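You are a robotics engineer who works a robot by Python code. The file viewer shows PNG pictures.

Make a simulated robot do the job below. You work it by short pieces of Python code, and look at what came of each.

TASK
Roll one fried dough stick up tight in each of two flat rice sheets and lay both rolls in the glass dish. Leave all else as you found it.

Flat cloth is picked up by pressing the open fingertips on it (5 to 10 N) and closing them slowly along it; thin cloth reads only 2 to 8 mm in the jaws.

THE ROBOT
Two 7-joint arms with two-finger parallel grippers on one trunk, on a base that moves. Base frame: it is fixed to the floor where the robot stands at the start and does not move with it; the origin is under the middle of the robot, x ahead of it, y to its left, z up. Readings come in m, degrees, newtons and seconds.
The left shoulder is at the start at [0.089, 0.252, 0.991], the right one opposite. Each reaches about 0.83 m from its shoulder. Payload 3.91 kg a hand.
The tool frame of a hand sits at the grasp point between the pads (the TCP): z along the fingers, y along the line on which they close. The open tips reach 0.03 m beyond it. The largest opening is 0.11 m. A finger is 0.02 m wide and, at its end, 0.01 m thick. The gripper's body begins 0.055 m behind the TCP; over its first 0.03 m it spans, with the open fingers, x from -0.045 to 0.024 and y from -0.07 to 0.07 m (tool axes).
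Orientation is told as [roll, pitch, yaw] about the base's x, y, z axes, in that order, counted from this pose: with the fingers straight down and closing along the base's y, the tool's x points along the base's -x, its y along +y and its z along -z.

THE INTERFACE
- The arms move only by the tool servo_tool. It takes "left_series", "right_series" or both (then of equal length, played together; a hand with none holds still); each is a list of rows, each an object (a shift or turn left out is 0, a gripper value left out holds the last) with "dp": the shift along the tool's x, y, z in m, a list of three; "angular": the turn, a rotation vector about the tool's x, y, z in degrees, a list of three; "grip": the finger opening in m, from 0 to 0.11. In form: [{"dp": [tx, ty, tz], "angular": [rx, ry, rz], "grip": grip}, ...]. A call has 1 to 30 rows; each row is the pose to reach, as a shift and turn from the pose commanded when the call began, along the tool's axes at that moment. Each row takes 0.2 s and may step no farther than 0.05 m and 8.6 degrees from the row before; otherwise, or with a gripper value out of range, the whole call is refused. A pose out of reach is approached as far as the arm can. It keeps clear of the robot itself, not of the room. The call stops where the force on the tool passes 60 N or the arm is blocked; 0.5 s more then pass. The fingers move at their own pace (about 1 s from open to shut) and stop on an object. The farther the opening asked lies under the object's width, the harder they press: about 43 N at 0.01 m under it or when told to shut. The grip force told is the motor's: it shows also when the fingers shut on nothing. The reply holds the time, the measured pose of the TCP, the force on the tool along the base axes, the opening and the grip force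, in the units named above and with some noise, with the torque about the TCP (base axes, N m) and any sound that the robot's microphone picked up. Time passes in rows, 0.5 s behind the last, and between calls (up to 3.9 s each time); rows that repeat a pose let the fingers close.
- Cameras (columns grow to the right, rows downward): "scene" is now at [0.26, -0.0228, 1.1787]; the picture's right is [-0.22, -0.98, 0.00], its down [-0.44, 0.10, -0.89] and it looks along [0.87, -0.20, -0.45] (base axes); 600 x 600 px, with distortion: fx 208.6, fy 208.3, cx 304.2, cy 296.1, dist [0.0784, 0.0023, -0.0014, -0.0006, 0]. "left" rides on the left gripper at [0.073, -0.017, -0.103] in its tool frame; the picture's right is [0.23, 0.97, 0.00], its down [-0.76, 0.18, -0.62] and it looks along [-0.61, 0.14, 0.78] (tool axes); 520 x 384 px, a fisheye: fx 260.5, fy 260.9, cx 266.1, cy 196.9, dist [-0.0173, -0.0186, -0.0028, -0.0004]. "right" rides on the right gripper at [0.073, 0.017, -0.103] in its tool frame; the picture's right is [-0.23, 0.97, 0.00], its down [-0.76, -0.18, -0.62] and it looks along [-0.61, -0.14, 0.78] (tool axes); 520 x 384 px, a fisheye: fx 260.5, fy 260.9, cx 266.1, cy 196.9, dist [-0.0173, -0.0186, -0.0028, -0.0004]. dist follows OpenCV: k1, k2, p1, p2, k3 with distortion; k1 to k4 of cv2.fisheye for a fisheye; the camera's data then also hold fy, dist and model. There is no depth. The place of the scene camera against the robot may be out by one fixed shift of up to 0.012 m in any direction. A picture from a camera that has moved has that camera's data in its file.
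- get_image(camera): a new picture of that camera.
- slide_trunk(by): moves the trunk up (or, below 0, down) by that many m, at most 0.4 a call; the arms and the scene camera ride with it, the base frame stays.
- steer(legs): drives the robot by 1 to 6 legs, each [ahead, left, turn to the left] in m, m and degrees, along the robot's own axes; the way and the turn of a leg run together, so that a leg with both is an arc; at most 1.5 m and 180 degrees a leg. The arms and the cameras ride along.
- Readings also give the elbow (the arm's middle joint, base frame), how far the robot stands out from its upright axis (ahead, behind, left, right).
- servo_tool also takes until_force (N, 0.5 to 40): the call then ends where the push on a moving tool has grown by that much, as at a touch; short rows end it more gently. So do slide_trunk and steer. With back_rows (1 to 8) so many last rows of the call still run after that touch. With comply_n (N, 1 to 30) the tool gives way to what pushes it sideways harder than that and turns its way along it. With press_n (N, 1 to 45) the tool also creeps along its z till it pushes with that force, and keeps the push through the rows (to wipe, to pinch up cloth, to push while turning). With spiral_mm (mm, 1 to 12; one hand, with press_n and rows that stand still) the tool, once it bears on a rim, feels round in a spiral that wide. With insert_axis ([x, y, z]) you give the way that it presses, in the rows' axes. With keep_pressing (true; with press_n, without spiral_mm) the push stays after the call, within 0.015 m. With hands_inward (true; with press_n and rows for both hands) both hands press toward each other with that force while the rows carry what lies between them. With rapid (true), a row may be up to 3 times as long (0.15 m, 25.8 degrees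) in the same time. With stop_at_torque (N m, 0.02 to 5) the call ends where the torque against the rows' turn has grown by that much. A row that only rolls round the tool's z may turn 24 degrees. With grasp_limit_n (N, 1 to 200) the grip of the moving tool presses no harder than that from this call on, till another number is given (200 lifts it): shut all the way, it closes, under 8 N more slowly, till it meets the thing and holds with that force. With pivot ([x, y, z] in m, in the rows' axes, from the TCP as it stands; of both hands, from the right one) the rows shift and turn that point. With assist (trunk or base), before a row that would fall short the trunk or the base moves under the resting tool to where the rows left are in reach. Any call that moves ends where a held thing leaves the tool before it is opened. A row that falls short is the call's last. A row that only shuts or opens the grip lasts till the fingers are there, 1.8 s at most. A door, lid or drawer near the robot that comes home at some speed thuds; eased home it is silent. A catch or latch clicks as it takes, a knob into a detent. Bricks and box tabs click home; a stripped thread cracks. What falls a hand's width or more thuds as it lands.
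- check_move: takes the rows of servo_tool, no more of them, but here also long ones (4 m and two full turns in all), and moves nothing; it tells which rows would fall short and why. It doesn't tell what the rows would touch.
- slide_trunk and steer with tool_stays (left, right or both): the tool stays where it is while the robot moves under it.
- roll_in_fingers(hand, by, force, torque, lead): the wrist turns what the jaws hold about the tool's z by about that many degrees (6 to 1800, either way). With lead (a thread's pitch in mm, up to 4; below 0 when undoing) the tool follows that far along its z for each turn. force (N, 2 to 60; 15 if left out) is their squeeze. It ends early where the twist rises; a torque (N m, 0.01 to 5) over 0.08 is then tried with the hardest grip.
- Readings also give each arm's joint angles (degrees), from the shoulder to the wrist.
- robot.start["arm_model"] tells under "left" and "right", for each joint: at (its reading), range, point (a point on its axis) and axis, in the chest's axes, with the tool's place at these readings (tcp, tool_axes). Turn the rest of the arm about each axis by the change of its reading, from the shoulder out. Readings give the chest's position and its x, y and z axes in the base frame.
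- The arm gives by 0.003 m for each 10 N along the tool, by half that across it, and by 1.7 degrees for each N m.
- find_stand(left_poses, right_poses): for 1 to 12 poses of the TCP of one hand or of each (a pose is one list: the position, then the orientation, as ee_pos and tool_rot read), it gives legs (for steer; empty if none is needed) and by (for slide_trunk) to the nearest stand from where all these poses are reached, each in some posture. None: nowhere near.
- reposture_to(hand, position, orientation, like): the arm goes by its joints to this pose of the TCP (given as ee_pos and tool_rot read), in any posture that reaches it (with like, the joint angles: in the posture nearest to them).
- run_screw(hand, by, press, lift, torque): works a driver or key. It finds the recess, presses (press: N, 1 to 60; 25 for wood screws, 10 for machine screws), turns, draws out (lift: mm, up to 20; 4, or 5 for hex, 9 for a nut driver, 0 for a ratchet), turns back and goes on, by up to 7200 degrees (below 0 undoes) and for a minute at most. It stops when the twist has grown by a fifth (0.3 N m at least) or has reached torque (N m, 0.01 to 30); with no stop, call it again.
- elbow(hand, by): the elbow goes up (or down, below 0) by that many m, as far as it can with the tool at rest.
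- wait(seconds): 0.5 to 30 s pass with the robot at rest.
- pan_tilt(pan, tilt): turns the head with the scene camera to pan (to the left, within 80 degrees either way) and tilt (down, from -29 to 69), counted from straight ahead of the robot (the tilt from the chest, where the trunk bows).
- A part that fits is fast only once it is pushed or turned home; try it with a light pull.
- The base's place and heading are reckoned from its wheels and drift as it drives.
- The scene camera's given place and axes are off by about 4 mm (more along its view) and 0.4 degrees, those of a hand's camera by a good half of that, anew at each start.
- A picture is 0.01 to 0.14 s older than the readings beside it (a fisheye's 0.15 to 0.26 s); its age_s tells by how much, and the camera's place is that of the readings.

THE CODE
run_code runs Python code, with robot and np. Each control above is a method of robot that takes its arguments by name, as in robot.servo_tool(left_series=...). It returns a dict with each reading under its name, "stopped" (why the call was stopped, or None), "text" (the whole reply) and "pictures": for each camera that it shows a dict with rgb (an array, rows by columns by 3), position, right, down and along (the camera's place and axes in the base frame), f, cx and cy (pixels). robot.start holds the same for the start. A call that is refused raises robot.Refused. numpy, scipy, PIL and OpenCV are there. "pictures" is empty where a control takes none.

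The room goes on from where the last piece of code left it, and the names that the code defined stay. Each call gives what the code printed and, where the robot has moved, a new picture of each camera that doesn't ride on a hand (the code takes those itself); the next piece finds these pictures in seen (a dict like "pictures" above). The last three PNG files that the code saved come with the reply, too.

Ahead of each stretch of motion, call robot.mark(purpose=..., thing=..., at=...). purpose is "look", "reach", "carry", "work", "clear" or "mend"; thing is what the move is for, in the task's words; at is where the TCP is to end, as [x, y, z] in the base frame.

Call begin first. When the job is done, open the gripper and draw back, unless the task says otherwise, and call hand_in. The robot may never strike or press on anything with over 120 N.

Request:
begin()

```text
The code runs in /workdir/runs/start0.
time: 0.0
left_ee_pos: [0.473, 0.128, 1.1242]
left_tool_rot: [-0.1, -0.1, 0.1]
left_wrist_force: [-0.2, 0.7, 0.6]
left_ft_torque: [-0.04, 0.01, -0.02]
left_finger_gap: 0.11
left_grip_force: 0.1
left_joint angles: [160.1, 25.9, -80.6, 84.0, 120.5, -115.2, 67.8]
left_elbow: [0.3479, 0.3729, 1.1691]
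right_ee_pos: [0.372, -0.2198, 1.08]
right_tool_rot: [-0.1, -0.1, 0.0]
right_wrist_force: [0.6, -0.6, -0.1]
right_ft_torque: [-0.01, 0.02, -0.01]
right_finger_gap: 0.1103
right_grip_force: 0.0
right_joint angles: [156.8, 47.9, -72.5, 114.2, -51.5, 115.2, -101.5]
right_elbow: [0.2956, -0.4789, 1.1214]
trunk travel left (down, up): [-0.25, 0.264]
robot x, y, heading: [0.0005, 0.0027, -0.2]
stands out: [0.521, 0.321, 0.443, 0.551]
chest position: [0.0733, -0.0005, 1.0037]
chest axes: [[0.8068, 0.0, -0.5908], [0.0, 1.0, 0.0], [0.5908, 0.0, 0.8068]]
head pan, tilt: [-12.8, 27.0]
at 0 s; pictures: scene
```

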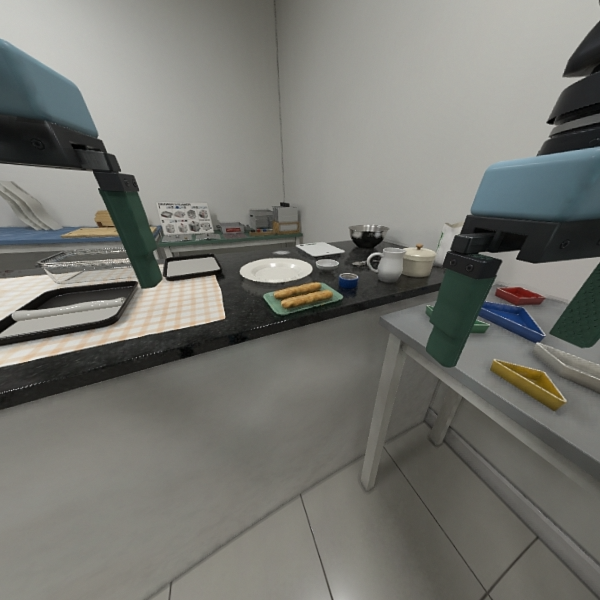

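```python
from PIL import Image
import cv2, json
print(robot.start.keys())
for k,v in robot.start.items():
    if k not in ('pictures','text'): print(k, v)
def save(p,name,scale=1):
    im=Image.fromarray(np.asarray(p['rgb']).astype(np.uint8))
    if scale!=1: im=im.resize((int(im.width*scale),int(im.height*scale)),Image.LANCZOS)
    im.save(name)
for c in ['scene','left','right']:
    r=robot.get_image(camera=c)
    print(r.keys() if c=='scene' else '')
    p=r['pictures'][c]
    print({k:v for k,v in p.items() if k!='rgb'})
    save(p,c+'.png',2)
```

```text
dict_keys(['stopped', 'text', 'time', 'left_ee_pos', 'left_tool_rot', 'left_wrist_force', 'left_ft_torque', 'left_finger_gap', 'left_grip_force', 'left_joint angles', 'left_elbow', 'right_ee_pos', 'right_tool_rot', 'right_wrist_force', 'right_ft_torque', 'right_finger_gap', 'right_grip_force', 'right_joint angles', 'right_elbow', 'trunk travel left (down, up)', 'robot x, y, heading', 'stands out', 'chest position', 'chest axes', 'head pan, tilt', 'pictures', 'arm_model'])
stopped None
time 0.0
left_ee_pos [0.473, 0.128, 1.1242]
left_tool_rot [-0.1, -0.1, 0.1]
left_wrist_force [-0.2, 0.7, 0.6]
left_ft_torque [-0.04, 0.01, -0.02]
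left_finger_gap 0.11
left_grip_force 0.1
left_joint angles [160.1, 25.9, -80.6, 84.0, 120.5, -115.2, 67.8]
left_elbow [0.3479, 0.3729, 1.1691]
right_ee_pos [0.372, -0.2198, 1.08]
right_tool_rot [-0.1, -0.1, 0.0]
right_wrist_force [0.6, -0.6, -0.1]
right_ft_torque [-0.01, 0.02, -0.01]
right_finger_gap 0.1103
right_grip_force 0.0
right_joint angles [156.8, 47.9, -72.5, 114.2, -51.5, 115.2, -101.5]
right_elbow [0.2956, -0.4789, 1.1214]
trunk travel left (down, up) [-0.25, 0.264]
robot x, y, heading [0.0005, 0.0027, -0.2]
stands out [0.521, 0.321, 0.443, 0.551]
chest position [0.0733, -0.0005, 1.0037]
chest axes [[0.8068, 0.0, -0.5908], [0.0, 1.0, 0.0], [0.5908, 0.0, 0.8068]]
head pan, tilt [-12.8, 27.0]
arm_model {'left': {'at': [160.09, 25.91, -80.62, 84.01, 120.5, -115.17, 67.78], 'range': [[-66.0, 170.0], [-23.0, 147.0], [-147.0, 147.0], [2.0, 144.0], [-164.0, 164.0], [-115.0, 115.0], [-172.0, 172.0]], 'point': [[0.02, 0.182, 0.0], [0.02, 0.252, 0.0], [0.0506, 0.2956, 0.0844], [0.1218, 0.3708, 0.2953], [0.1334, 0.3043, 0.3728], [0.1388, 0.1294, 0.487], [0.1713, 0.1294, 0.4426]], 'axis': [[0.0, -1.0, 0.0], [-0.9402, 0.0, 0.3406], [-0.3064, -0.4369, -0.8457], [0.9519, -0.1467, -0.2691], [-0.0255, 0.8371, -0.5465], [-0.7463, -0.3797, -0.5467], [-0.5911, 0.0005, 0.8066]], 'slides': [False, False, False, False, False, False, False], 'tcp': [0.2511, 0.1293, 0.3337], 'tool_axes': [[-0.8066, -0.0015, -0.5911], [-0.0009, 1.0, -0.0013], [0.5911, -0.0005, -0.8066]]}, 'right': {'at': [156.77, 47.94, -72.52, 114.23, -51.48, 115.16, -101.47], 'range': [[-66.0, 170.0], [-23.0, 147.0], [-147.0, 147.0], [2.0, 144.0], [-164.0, 164.0], [-115.0, 115.0], [-172.0, 172.0]], 'point': [[0.02, -0.182, 0.0], [0.02, -0.252, 0.0], [0.0464, -0.3261, 0.0615], [0.108, -0.4799, 0.2279], [0.1049, -0.4051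, 0.2984], [0.0829, -0.2197, 0.3921], [0.1154, -0.2198, 0.3478]], 'axis': [[0.0, -1.0, 0.0], [0.9189, 0.0, -0.3944], [0.2642, -0.7424, 0.6156], [-0.9645, -0.2012, 0.1713], [-0.1055, 0.8874, 0.4488], [-0.7902, 0.1992, -0.5795], [0.5912, -0.001, -0.8065]], 'slides': [False, False, False, False, False, False, False], 'tcp': [0.1952, -0.2199, 0.2389], 'tool_axes': [[-0.8065, 0.0002, -0.5912], [0.0008, 1.0, -0.0007], [0.5912, -0.001, -0.8065]]}}
dict_keys(['stopped', 'text', 'taken', 'pictures'])
{'position': array([ 0.26  , -0.0228,  1.1787]), 'right': array([-0.2208, -0.9753,  0.    ]), 'down': array([-0.4421,  0.1001, -0.8914]), 'along': array([ 0.8694, -0.1969, -0.4533]), 'f': 208.6, 'cx': 304.2, 'cy': 296.1, 'fy': 208.3, 'dist': array([ 0.0784,  0.0023, -0.0014, -0.0006,  0.    ]), 'model': 'radial', 'age_s': 0.02}

{'position': array([0.4008, 0.112 , 1.2271]), 'right': array([-2.280e-01,  9.737e-01, -3.000e-04]), 'down': array([0.7611, 0.1784, 0.6236]), 'along': array([ 0.6071,  0.1419, -0.7818]), 'f': 260.5, 'cx': 266.1, 'cy': 196.9, 'fy': 260.9, 'dist': array([-0.0173, -0.0186, -0.0028, -0.0004]), 'model': 'fisheye', 'age_s': 0.153}

{'position': array([ 0.299 , -0.2034,  1.1832]), 'right': array([ 2.280e-01,  9.737e-01, -4.000e-04]), 'down': array([ 0.761 , -0.1779,  0.6238]), 'along': array([ 0.6073, -0.1425, -0.7816]), 'f': 260.5, 'cx': 266.1, 'cy': 196.9, 'fy': 260.9, 'dist': array([-0.0173, -0.0186, -0.0028, -0.0004]), 'model': 'fisheye', 'age_s': 0.242}
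at 0 s; pictures: scene.png, left.png, right.png
```

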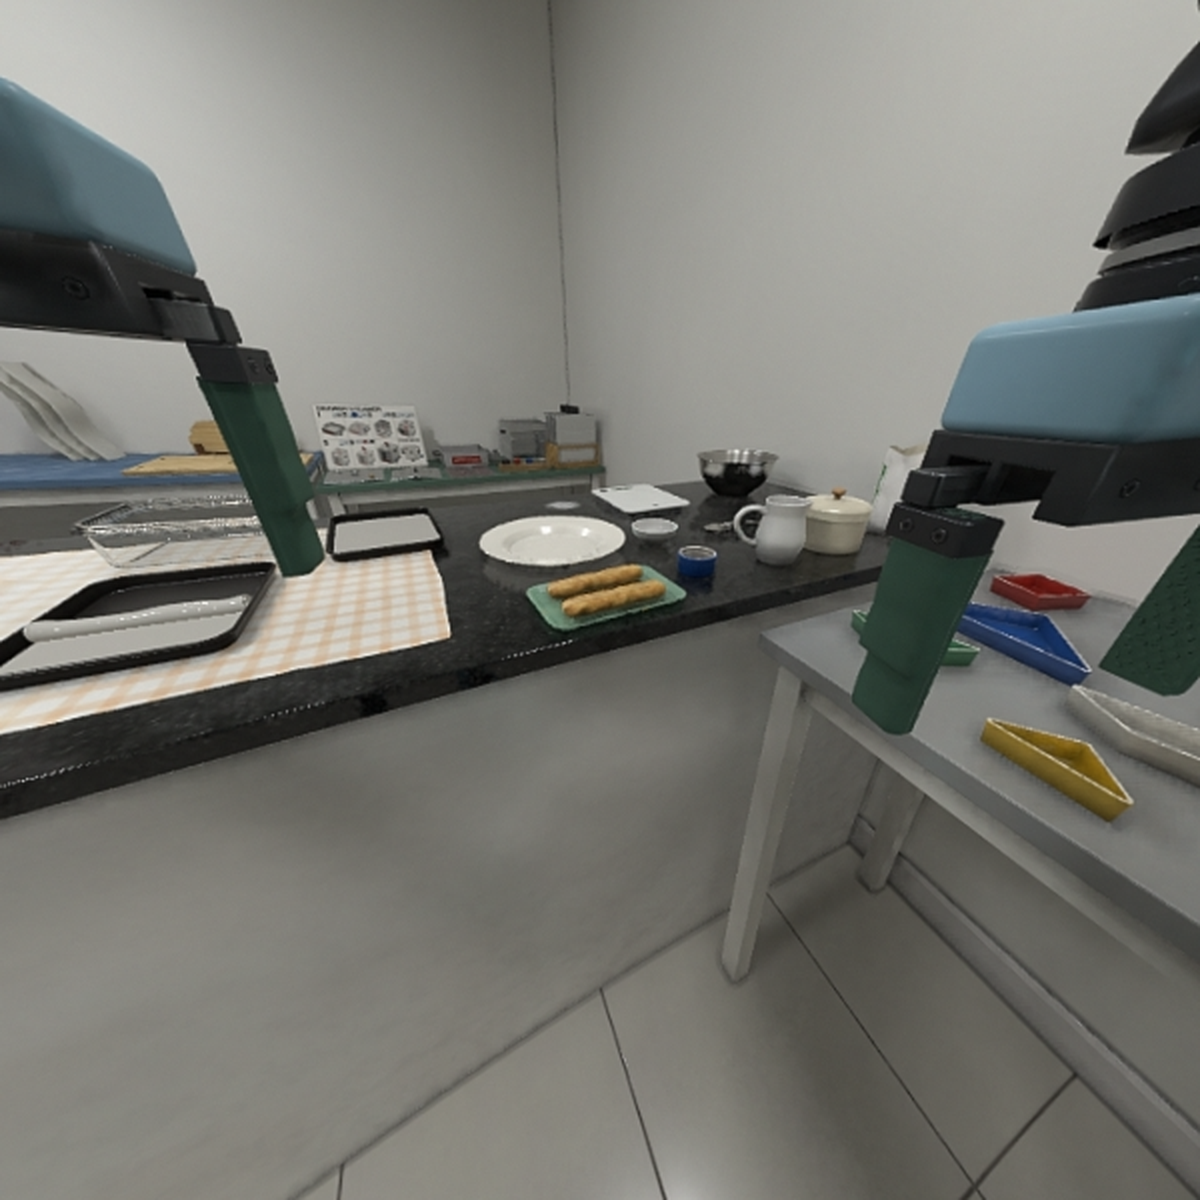

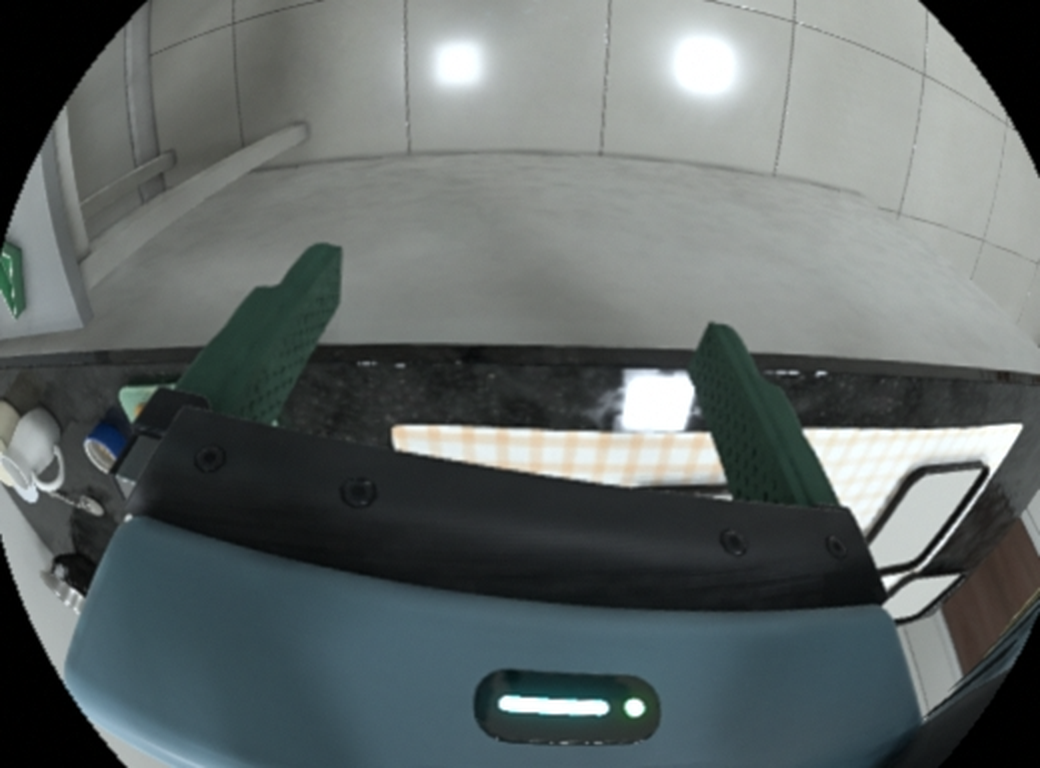

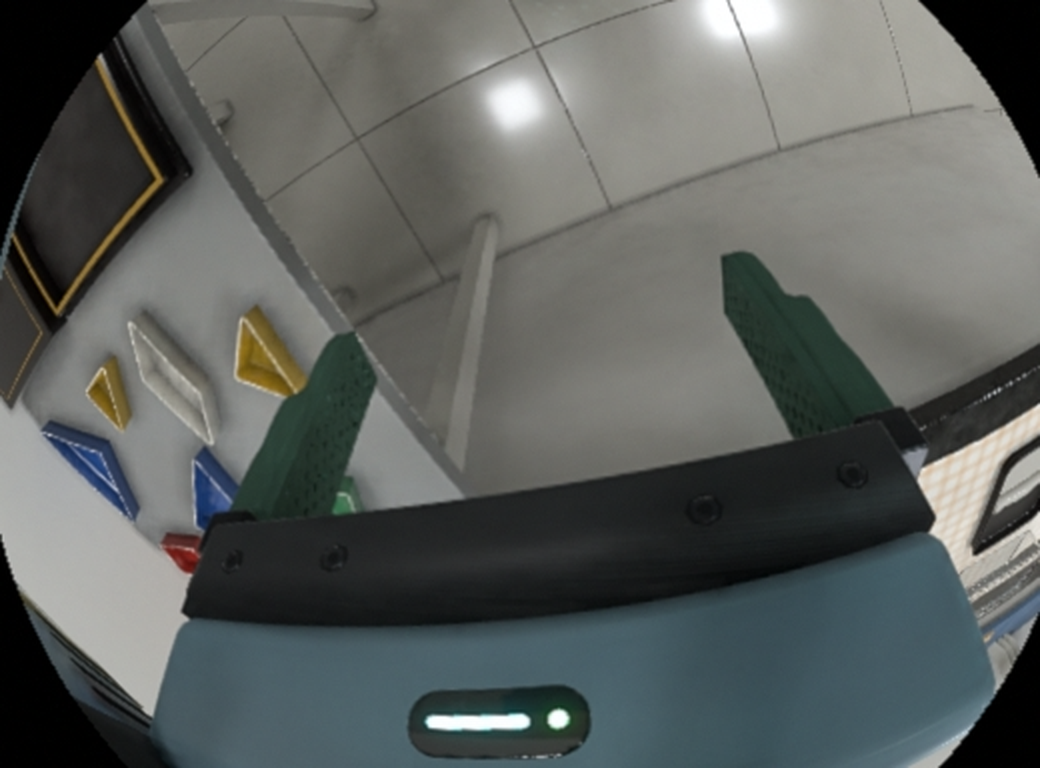

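```python
from scipy.spatial.transform import Rotation as Rot
def ray(p,u,v):
    K=np.array([[p['f'],0,p['cx']],[0,p.get('fy',p['f']),p['cy']],[0,0,1.]])
    pts=np.array([[[u,v]]],float)
    if p.get('model')=='fisheye':
        n=cv2.fisheye.undistortPoints(pts,K,np.array(p['dist'],float))[0,0]
    else:
        n=cv2.undistortPointsIter(pts,K,np.array(p['dist'],float),None,None,(3,100,1e-9))[0,0]
    d=n[0]*np.array(p['right'])+n[1]*np.array(p['down'])+np.array(p['along'])
    return np.array(p['position']),d/np.linalg.norm(d)
def onz(p,u,v,z):
    o,d=ray(p,u,v); return o+d*(z-o[2])/d[2]
def proj(p,X):
    X=np.atleast_2d(np.array(X,float))-np.array(p['position'])
    c=np.stack([X@p['right'],X@p['down'],X@p['along']],1)
    if p.get('model')=='fisheye':
        r=np.hypot(c[:,0],c[:,1]); th=np.arctan2(r,c[:,2]); k=p['dist']
        td=th*(1+k[0]*th**2+k[1]*th**4+k[2]*th**6+k[3]*th**8)
        s=td/np.maximum(r,1e-9); x=c[:,0]*s;y=c[:,1]*s
    else:
        x=c[:,0]/c[:,2];y=c[:,1]/c[:,2];r2=x*x+y*y;k1,k2,p1,p2,k3=p['dist']
        f=1+k1*r2+k2*r2**2+k3*r2**3
        x,y=x*f+2*p1*x*y+p2*(r2+2*x*x),y*f+p1*(r2+2*y*y)+2*p2*x*y
    return np.stack([x*p['f']+p['cx'],y*p.get('fy',p['f'])+p['cy']],1)
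def tri(obs):
    A=np.zeros((3,3));b=np.zeros(3)
    for p,u,v in obs:
        o,d=ray(p,u,v);M=np.eye(3)-np.outer(d,d);A+=M;b+=M@o
    X=np.linalg.solve(A,b)
    return X,[float(np.linalg.norm(proj(p,X)[0]-[u,v])) for p,u,v in obs]
def pic(c): return robot.get_image(camera=c)['pictures'][c]
def crop(p,name,u0,v0,u1,v1,s=4):
    im=Image.fromarray(np.asarray(p['rgb']).astype(np.uint8)).crop((u0,v0,u1,v1))
    im.resize((int((u1-u0)*s),int((v1-v0)*s)),Image.BICUBIC).save(name)
S0=pic('scene');L0=pic('left');R0=pic('right')
robot.mark(purpose='look',thing='rice sheets and glass dish',at=[0.473,0.128,1.124])
r=robot.pan_tilt(pan=35,tilt=27)
print(r['text'])
S1=pic('scene');save(S1,'scene.png',2)
```

```text
time: 1.6
left_ee_pos: [0.473, 0.128, 1.1242]
left_tool_rot: [-0.1, -0.1, 0.1]
left_wrist_force: [-0.9, -0.1, -0.4]
left_ft_torque: [0.03, -0.01, 0.01]
left_finger_gap: 0.11
left_grip_force: 0.0
left_joint angles: [160.1, 25.9, -80.6, 84.0, 120.5, -115.2, 67.8]
left_elbow: [0.3479, 0.3729, 1.1691]
right_ee_pos: [0.372, -0.2198, 1.08]
right_tool_rot: [-0.1, -0.1, 0.0]
right_wrist_force: [-0.2, -0.6, -0.1]
right_ft_torque: [-0.02, 0.02, 0.02]
right_finger_gap: 0.1103
right_grip_force: 0.1
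right_joint angles: [156.8, 47.9, -72.5, 114.2, -51.5, 115.2, -101.5]
right_elbow: [0.2956, -0.4789, 1.1214]
trunk travel left (down, up): [-0.25, 0.264]
robot x, y, heading: [0.0005, 0.0027, -0.2]
stands out: [0.521, 0.321, 0.443, 0.551]
chest position: [0.0733, -0.0005, 1.0037]
chest axes: [[0.8068, 0.0, -0.5908], [0.0, 1.0, 0.0], [0.5908, 0.0, 0.8068]]
head pan, tilt: [35.0, 27.0]
at 2 s; pictures: scene, scene.png
```

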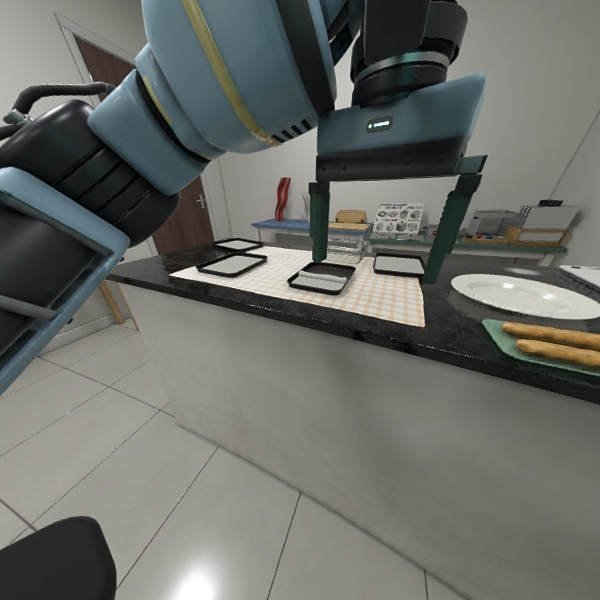

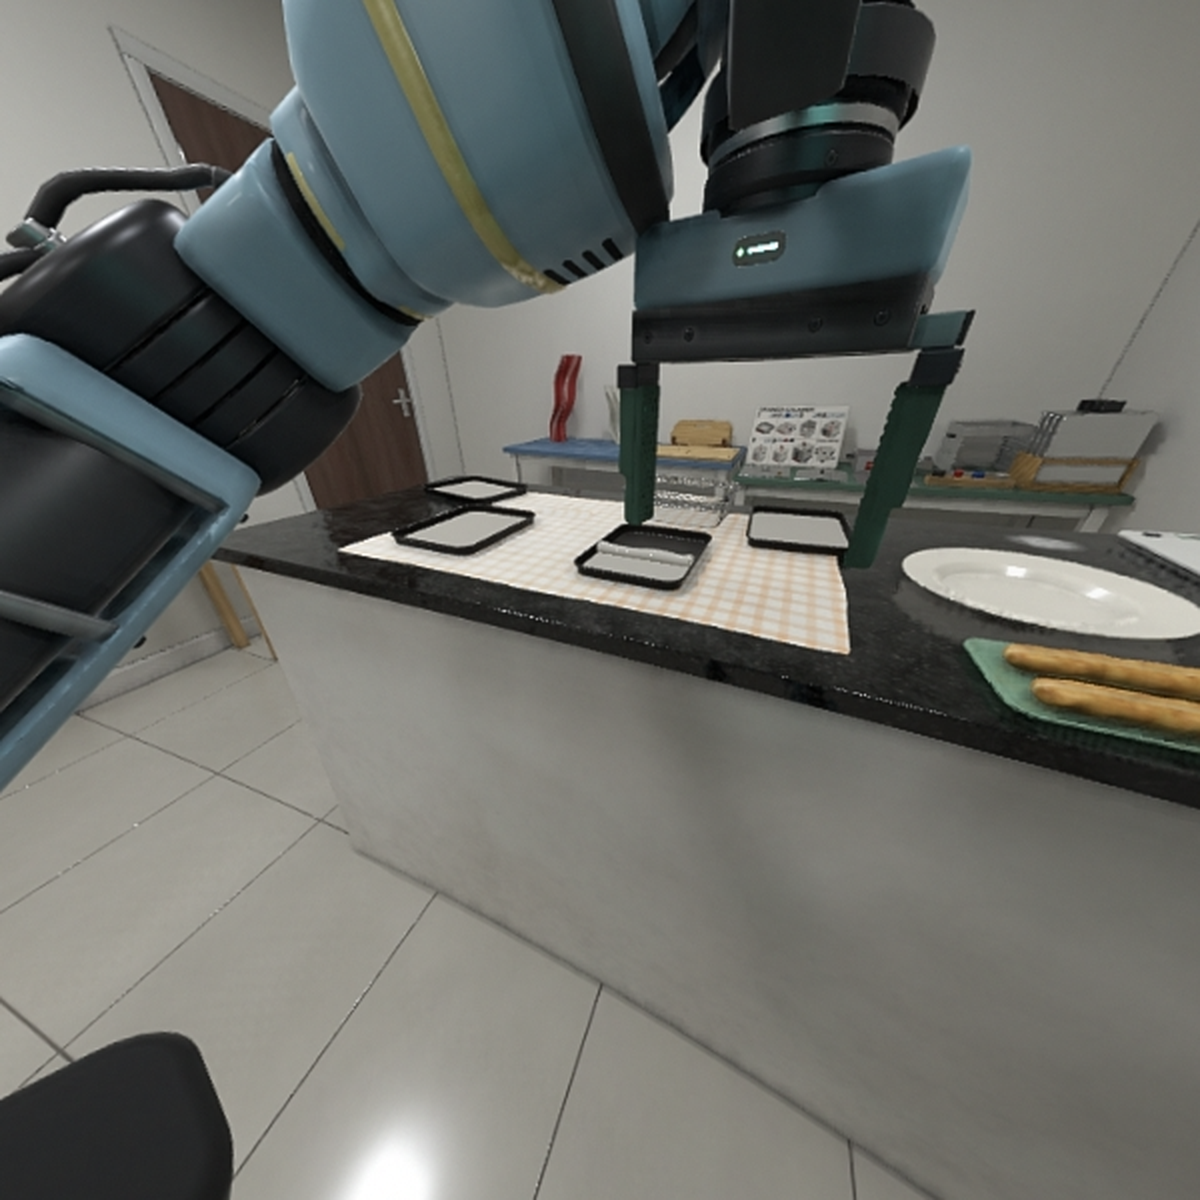

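```python
crop(S1,'a.png',160,215,440,335,5)
crop(S0,'b.png',0,230,240,370,6)
crop(S0,'c.png',230,225,420,330,7)
print({k:v for k,v in S1.items() if k!='rgb'})
# cloth corner
print(tri([(S0,450/2,637/2),(S1,850/2,653/2),(L0,393/2,427/2)]))
print(tri([(S1,339/2,551/2),(L0,1022/2,425/2)]))
```

```text
{'position': array([0.2438, 0.0593, 1.1787]), 'right': array([ 0.5734, -0.8193,  0.    ]), 'down': array([-0.3715, -0.2601, -0.8912]), 'along': array([ 0.7302,  0.5111, -0.4535]), 'f': 208.6, 'cx': 304.2, 'cy': 296.1, 'fy': 208.3, 'dist': array([ 0.0784,  0.0023, -0.0014, -0.0006,  0.    ]), 'model': 'radial', 'age_s': 0.015}
(array([0.70735508, 0.06455805, 0.90952154]), [0.8826717450175982, 0.1043899053507739, 1.0305258025813688])
(array([0.55843793, 0.86202996, 0.89218738]), [1.4629748175127462, 1.1932946050065576])
at 2 s; pictures: a.png, b.png, c.png
```

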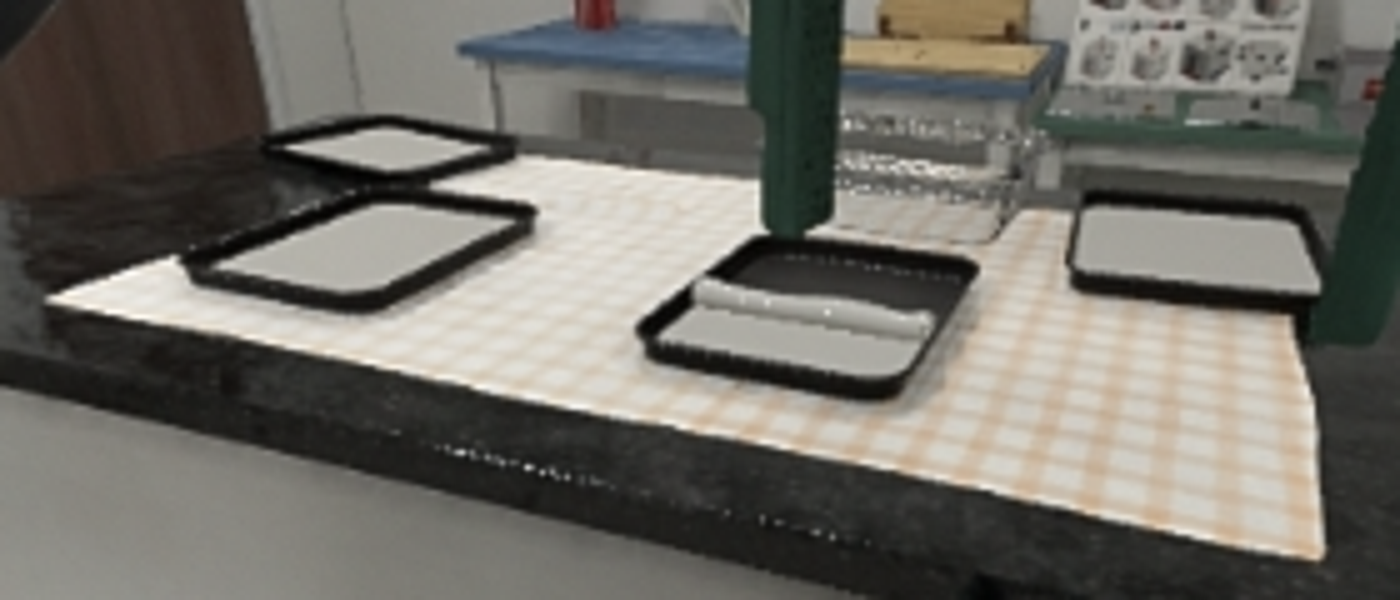

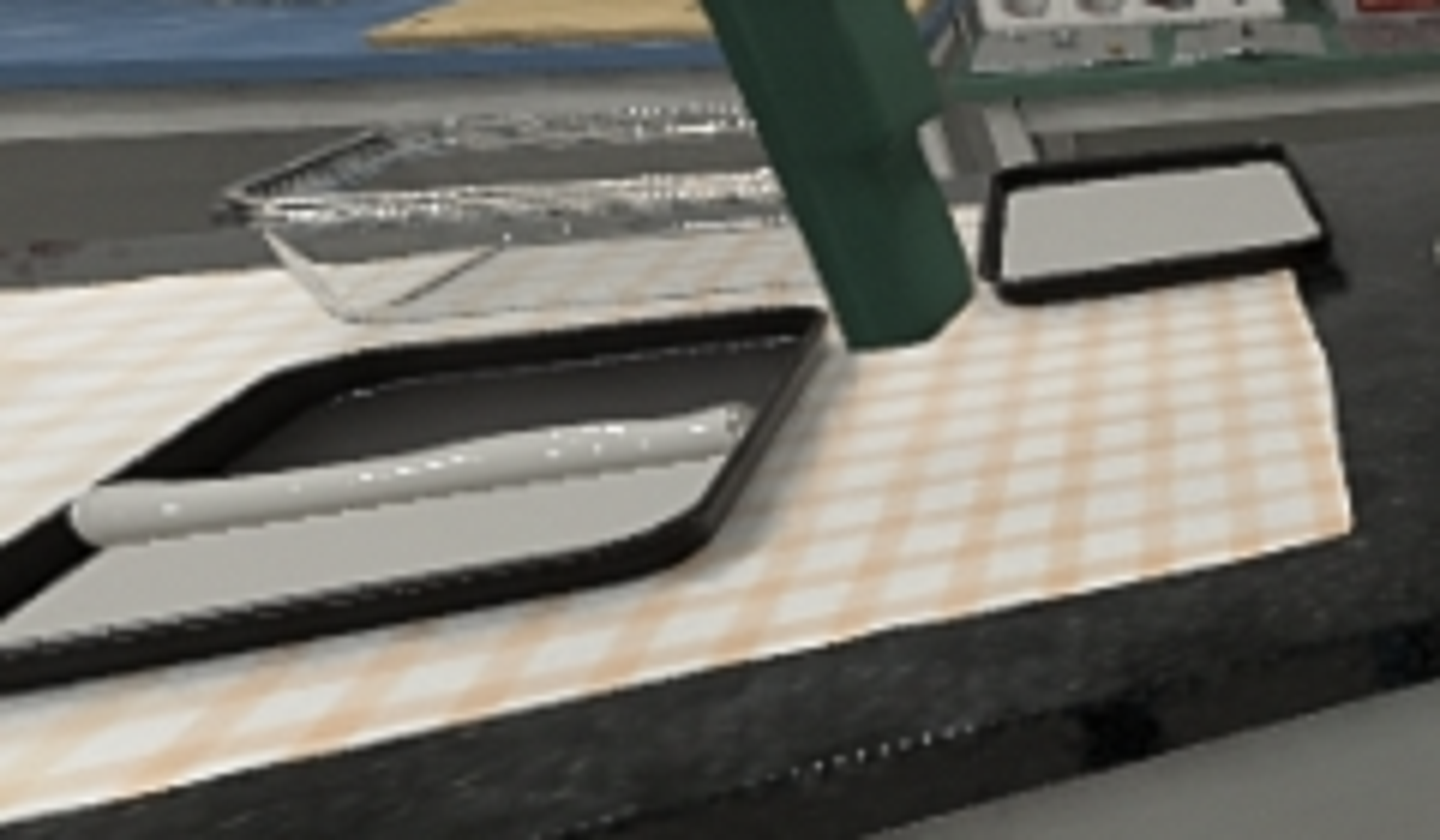

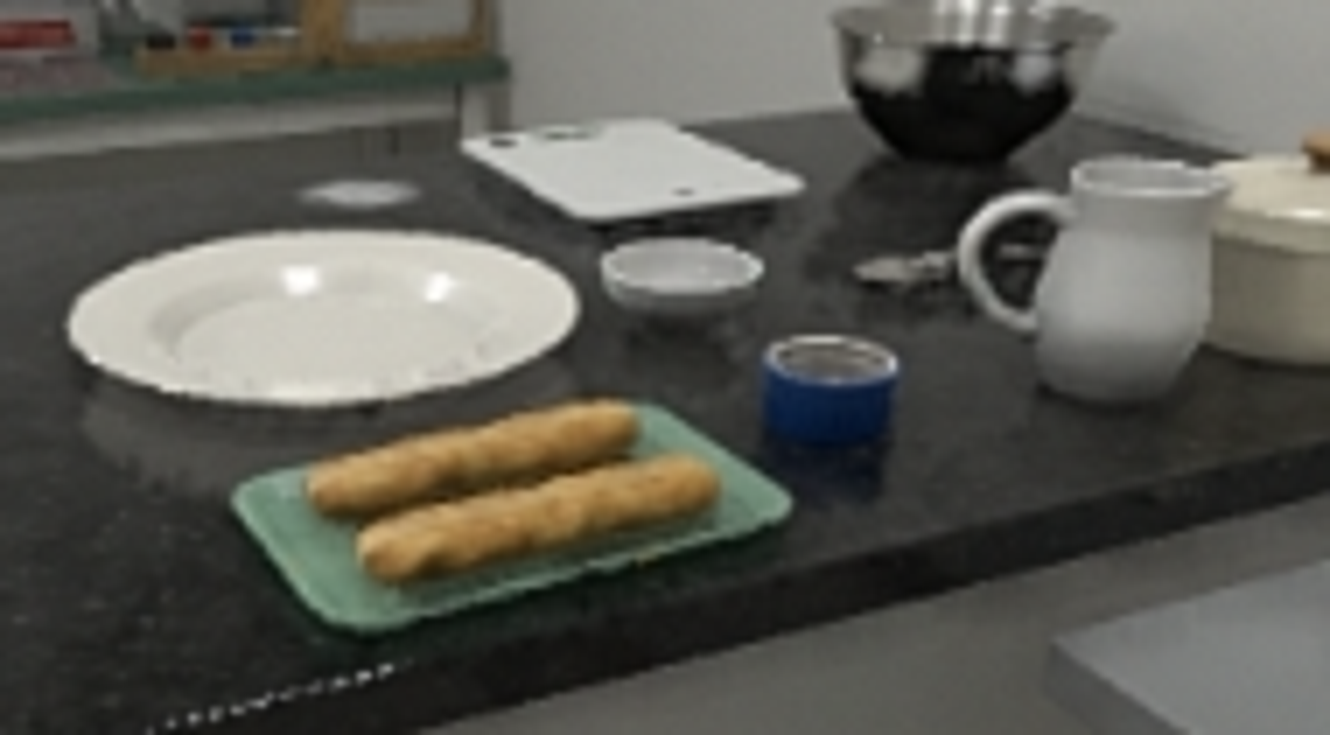

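```python
def ortho(p,z,x0,x1,y0,y1,res=0.001,grid=0.05,name=None):
    # up = +x, left = +y
    xs=np.arange(x1,x0,-res);ys=np.arange(y1,y0,-res)
    X,Y=np.meshgrid(xs,ys,indexing='ij')
    P=np.stack([X.ravel(),Y.ravel(),np.full(X.size,z)],1)
    uv=proj(p,P)
    if p.get('model')!='fisheye':
        bad=((P-p['position'])@p['along'])<0.02; uv[bad]=-1
    m=uv.reshape(X.shape+(2,)).astype(np.float32)
    im=cv2.remap(np.asarray(p['rgb']).astype(np.uint8),m[...,0],m[...,1],cv2.INTER_CUBIC)
    im=np.ascontiguousarray(im)
    if grid:
        for x in np.arange(np.ceil(x0/grid)*grid,x1,grid):
            r_=int(round((x1-x)/res));cv2.putText(im,'%.2f'%x,(2,r_+4),0,0.4,(255,0,0),1)
            for y in np.arange(np.ceil(y0/grid)*grid,y1,grid):
                c=int(round((y1-y)/res));cv2.drawMarker(im,(c,r_),(255,0,0),cv2.MARKER_CROSS,5,1)
        for y in np.arange(np.ceil(y0/grid)*grid,y1,grid):
            c=int(round((y1-y)/res));cv2.putText(im,'%.2f'%y,(c-15,12),0,0.4,(255,0,0),1)
    if name: Image.fromarray(im).save(name)
    return im
ortho(S1,0.91,0.4,1.4,-0.3,1.3,0.00125,0.1,'a.png')
ortho(S0,0.91,0.4,1.4,-0.9,0.7,0.00125,0.1,'b.png');
```

```text
at 2 s; pictures: a.png, b.png
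```

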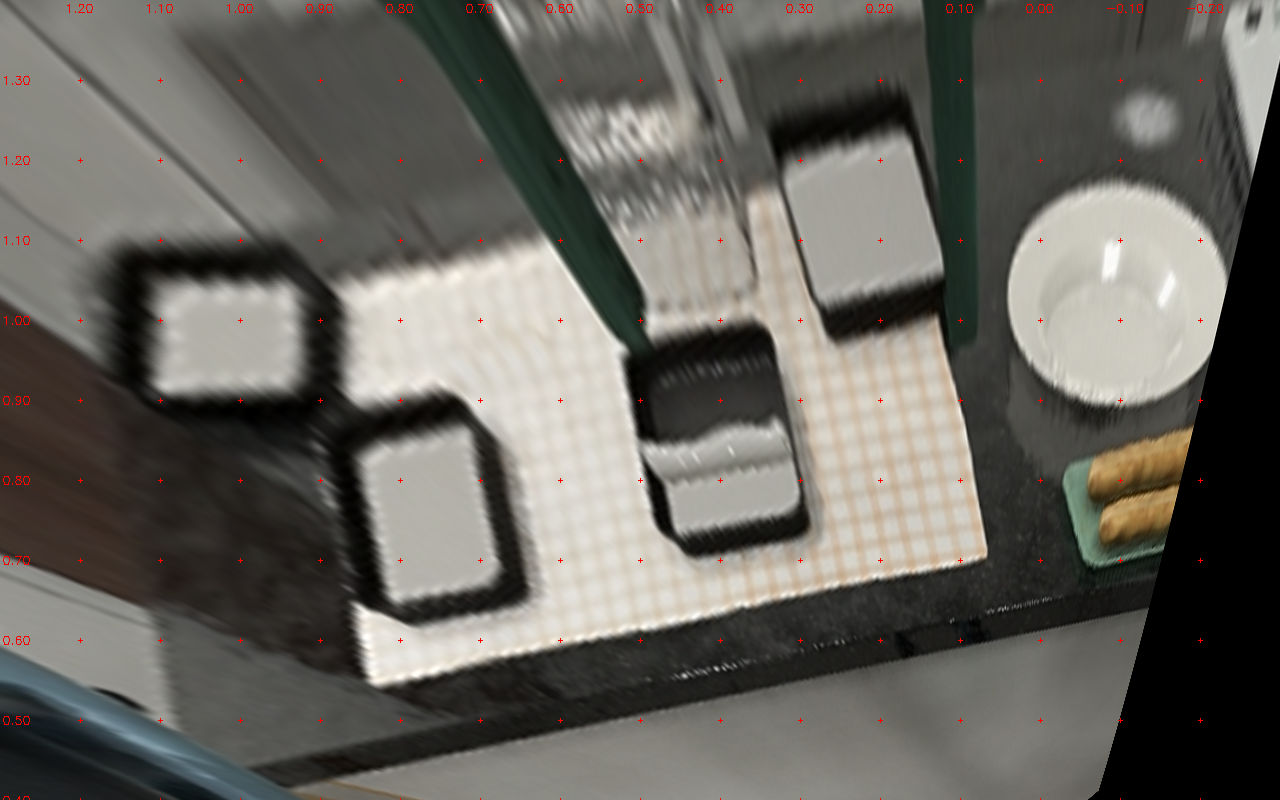

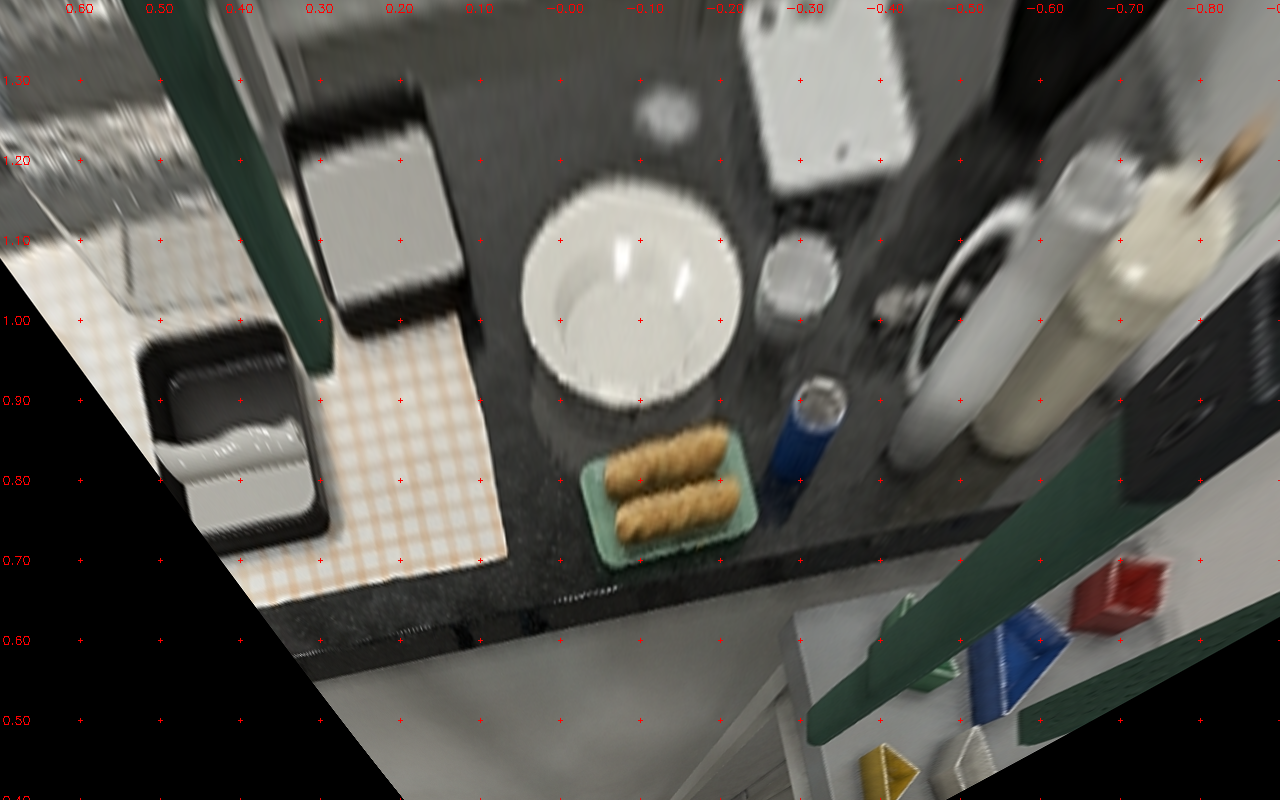

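```python
print('table corner',tri([(S0,762/2,634/2),(L0,88/2,322/2)]))
print('table leg foot',onz(S0,735/2,978/2,0))
print('counter foot',onz(S1,352/2,850/2,0),onz(S1,600/2,985/2,0),onz(S1,850/2,1140/2,0),onz(S0,602/2,988/2,0),onz(S0,343/2,1163/2,0))
print('counter left corner',onz(S1,215/2,550/2,0.91),onz(S1,320/2,512/2,0.91),onz(S1,430/2,485/2,0.91))
for z in (0.2,0.3,0.4): print('base',onz(S1,200/2,1040/2,z),onz(S1,232/2,1150/2,z))
def fs(**k):
    try:
        r=robot.find_stand(**k); print(r['text'])
    except Exception as e: print('ERR',e)
fs(right_poses=[[0.76,-0.15,0.94,0,0,-78.5]])
fs(right_poses=[[0.76,-0.15,0.94,0,0,101.5]])
fs(right_poses=[[1.02,0.2,0.95,0,0,101.5],[1.2,0.24,0.95,0,0,101.5]])
fs(left_poses=[[1.02,0.2,0.95,0,0,-78.5],[1.2,0.24,0.95,0,0,-78.5]])
fs(left_poses=[[0.98,1.12,0.95,0,0,0],[0.98,0.92,0.95,0,0,0]])
fs(left_poses=[[1.09,0.46,0.97,0,0,-78.5]])
```

```text
table corner (array([ 0.71996774, -0.35566711,  0.83953183]), [1.6357142678454073, 1.7860896434221643])
table leg foot [ 0.66389092 -0.3948829   0.        ]
counter foot [0.4578887  1.06677432 0.        ] [0.61174361 0.33816941 0.        ] [ 0.71079066 -0.10887921  0.        ] [ 0.70867129 -0.11092679  0.        ] [6.16203233e-01 3.37318674e-01 2.22044605e-16]
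counter left corner [0.43109207 0.97570038 0.91      ] [0.63201488 1.08575779 0.91      ] [0.92851555 1.13882435 0.91      ]
base [0.1554506  0.78991857 0.2       ] [0.14777698 0.61741567 0.2       ]
base [0.16447782 0.71526663 0.3       ] [0.15758827 0.56038944 0.3       ]
base [0.17350504 0.64061468 0.4       ] [0.16739955 0.50336322 0.4       ]
legs: [[0.225, 0.0, 0.0]]
by: 0.0
legs: [[0.225, 0.0, 0.0]]
by: 0.0
legs: [[0.375, 0.0, 0.0], [0.0, 0.0, 90.0]]
by: 0.1
legs: [[0.375, 0.0, 0.0], [0.0, 0.0, -60.0]]
by: 0.1
legs: [[0.225, 0.75, 0.0], [0.0, 0.0, -60.0]]
by: 0.1
legs: [[0.3, 0.375, 0.0], [0.0, 0.0, -60.0]]
by: 0.1
at 2 s; pictures: scene
```

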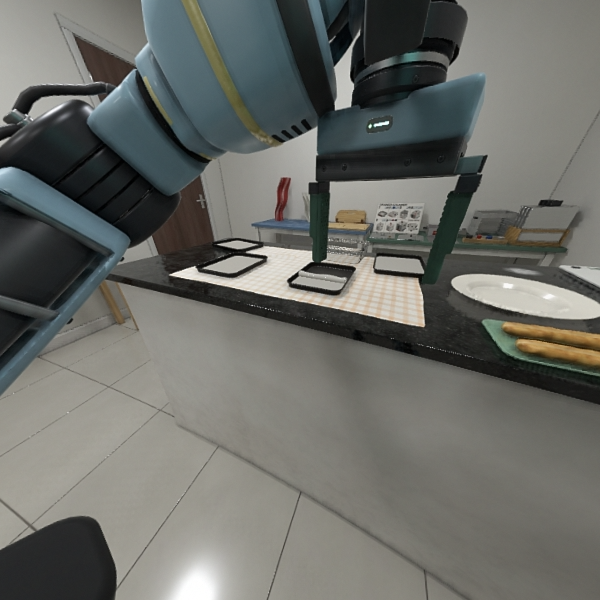

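```python
robot.mark(purpose='look',thing='free floor along the counter',at=[0.473,0.128,1.124])
r=robot.pan_tilt(pan=70,tilt=55)
S2=pic('scene');save(S2,'a.png',2)
print({k:v for k,v in S2.items() if k!='rgb'})
```

```text
{'position': array([0.1864, 0.075 , 1.1331]), 'right': array([ 0.9398, -0.3418,  0.    ]), 'down': array([-0.2797, -0.769 , -0.5748]), 'along': array([ 0.1965,  0.5402, -0.8183]), 'f': 208.6, 'cx': 304.2, 'cy': 296.1, 'fy': 208.3, 'dist': array([ 0.0784,  0.0023, -0.0014, -0.0006,  0.    ]), 'model': 'radial', 'age_s': 0.014}
at 3 s; pictures: scene, a.png
```

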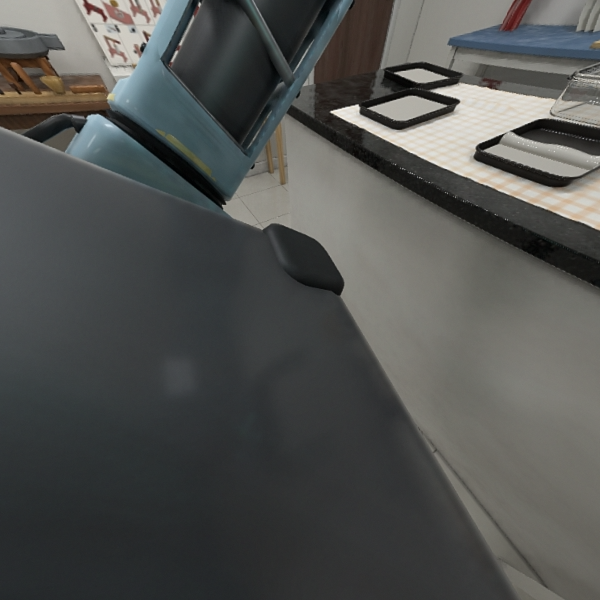

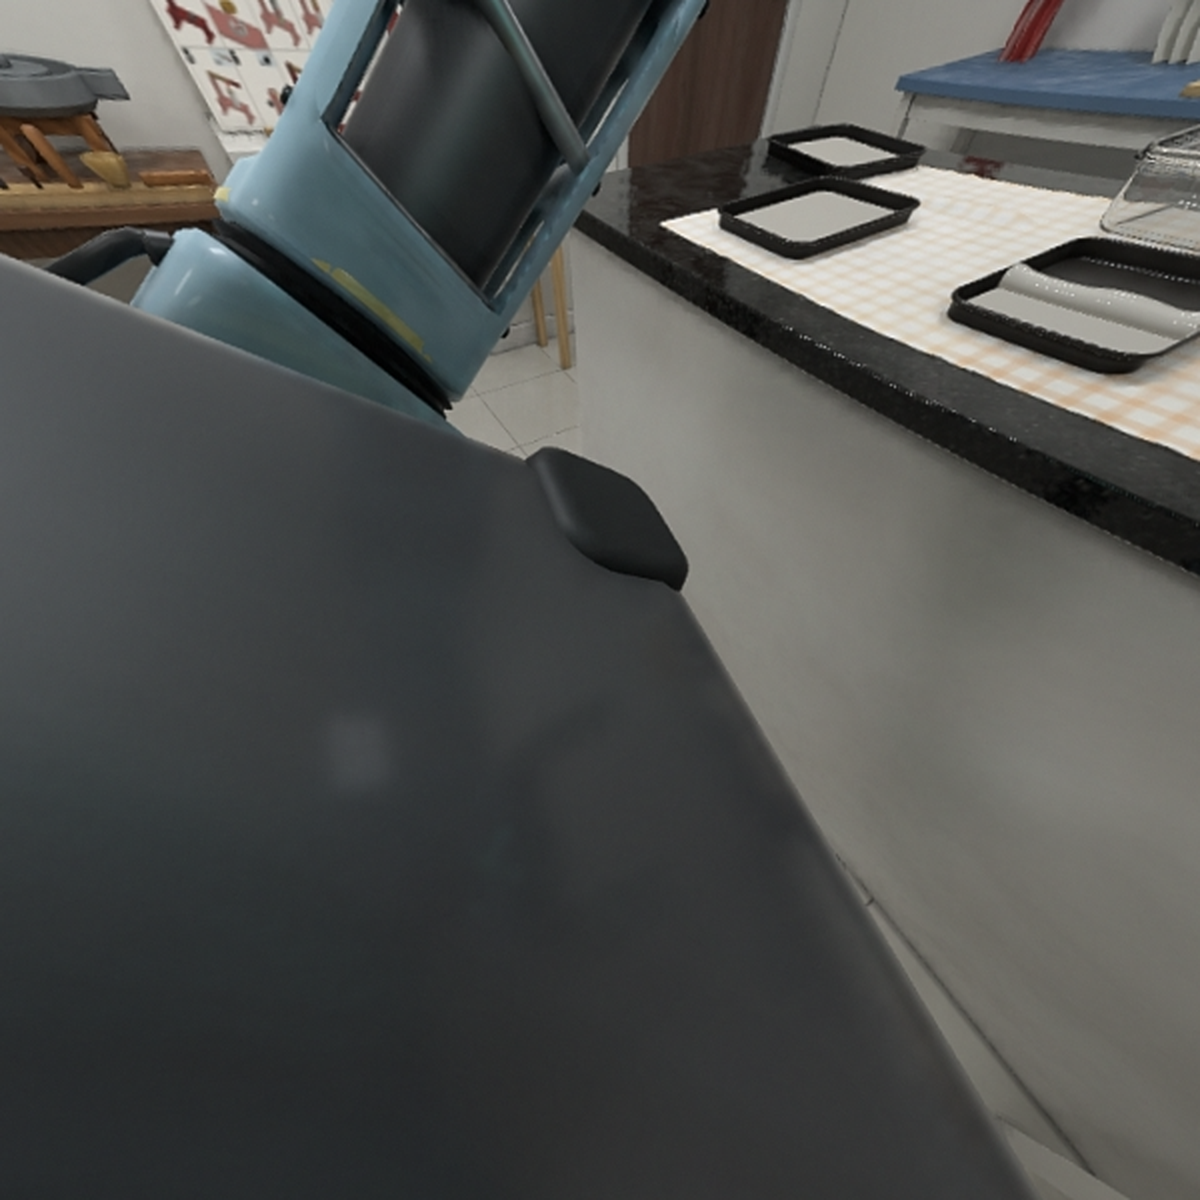

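```python
robot.mark(purpose='reach',thing='fried dough stick',at=[0.675,-0.133,1.2])
r=robot.slide_trunk(by=0.12);print(r['text'])
r=robot.pan_tilt(pan=0,tilt=35)
Sa=pic('scene')
r=robot.steer(legs=[[0.265,-0.025,12]]);print(r['text'])
S3=pic('scene');L3=pic('left');R3=pic('right')
save(S3,'a.png',2);save(L3,'b.png',2);save(R3,'c.png',2)
```

```text
time: 5.5
left_ee_pos: [0.4734, 0.1286, 1.2445]
left_tool_rot: [-0.1, 0.3, 0.2]
left_wrist_force: [0.2, -0.3, -0.4]
left_ft_torque: [0.02, 0.01, -0.02]
left_finger_gap: 0.11
left_grip_force: 0.1
left_joint angles: [154.4, 23.8, -83.3, 78.1, 119.8, -115.4, 63.3]
left_elbow: [0.3308, 0.3605, 1.2876]
right_ee_pos: [0.3722, -0.2201, 1.1984]
right_tool_rot: [0.0, -0.1, -0.1]
right_wrist_force: [0.7, 0.3, 0.2]
right_ft_torque: [0.03, -0.02, 0.0]
right_finger_gap: 0.1103
right_grip_force: 0.2
right_joint angles: [151.6, 46.8, -75.7, 110.1, -53.2, 115.1, -105.3]
right_elbow: [0.276, -0.4749, 1.2422]
trunk travel left (down, up): [-0.37, 0.144]
robot x, y, heading: [0.0006, 0.0027, -0.2]
stands out: [0.524, 0.301, 0.431, 0.546]
chest position: [0.0529, 0.0009, 1.1143]
chest axes: [[0.8706, 0.0, -0.492], [0.0, 1.0, 0.0001], [0.492, -0.0001, 0.8706]]
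head pan, tilt: [70.0, 54.9]
time: 9.7
left_ee_pos: [0.6973, 0.2264, 1.2433]
left_tool_rot: [0.0, 0.1, 12.2]
left_wrist_force: [0.2, -0.2, 0.6]
left_ft_torque: [0.03, -0.01, 0.01]
left_finger_gap: 0.11
left_grip_force: 0.0
left_joint angles: [154.5, 23.9, -83.3, 78.1, 119.7, -115.4, 63.2]
left_elbow: [0.5077, 0.4214, 1.2896]
right_ee_pos: [0.671, -0.1351, 1.2001]
right_tool_rot: [0.1, -0.1, 12.1]
right_wrist_force: [0.2, 0.4, 0.0]
right_ft_torque: [0.01, -0.04, -0.01]
right_finger_gap: 0.1103
right_grip_force: 0.0
right_joint angles: [151.7, 46.7, -75.7, 109.9, -53.2, 115.2, -105.3]
right_elbow: [0.6322, -0.4077, 1.245]
trunk travel left (down, up): [-0.369, 0.146]
robot x, y, heading: [0.2597, 0.0011, 12.2]
stands out: [0.523, 0.302, 0.431, 0.546]
chest position: [0.3121, 0.0121, 1.1137]
chest axes: [[0.8515, 0.1827, -0.4914], [-0.2098, 0.9777, 0.0], [0.4805, 0.1031, 0.8709]]
head pan, tilt: [0.1, 35.0]
at 10 s; pictures: scene, a.png, b.png, c.png
```

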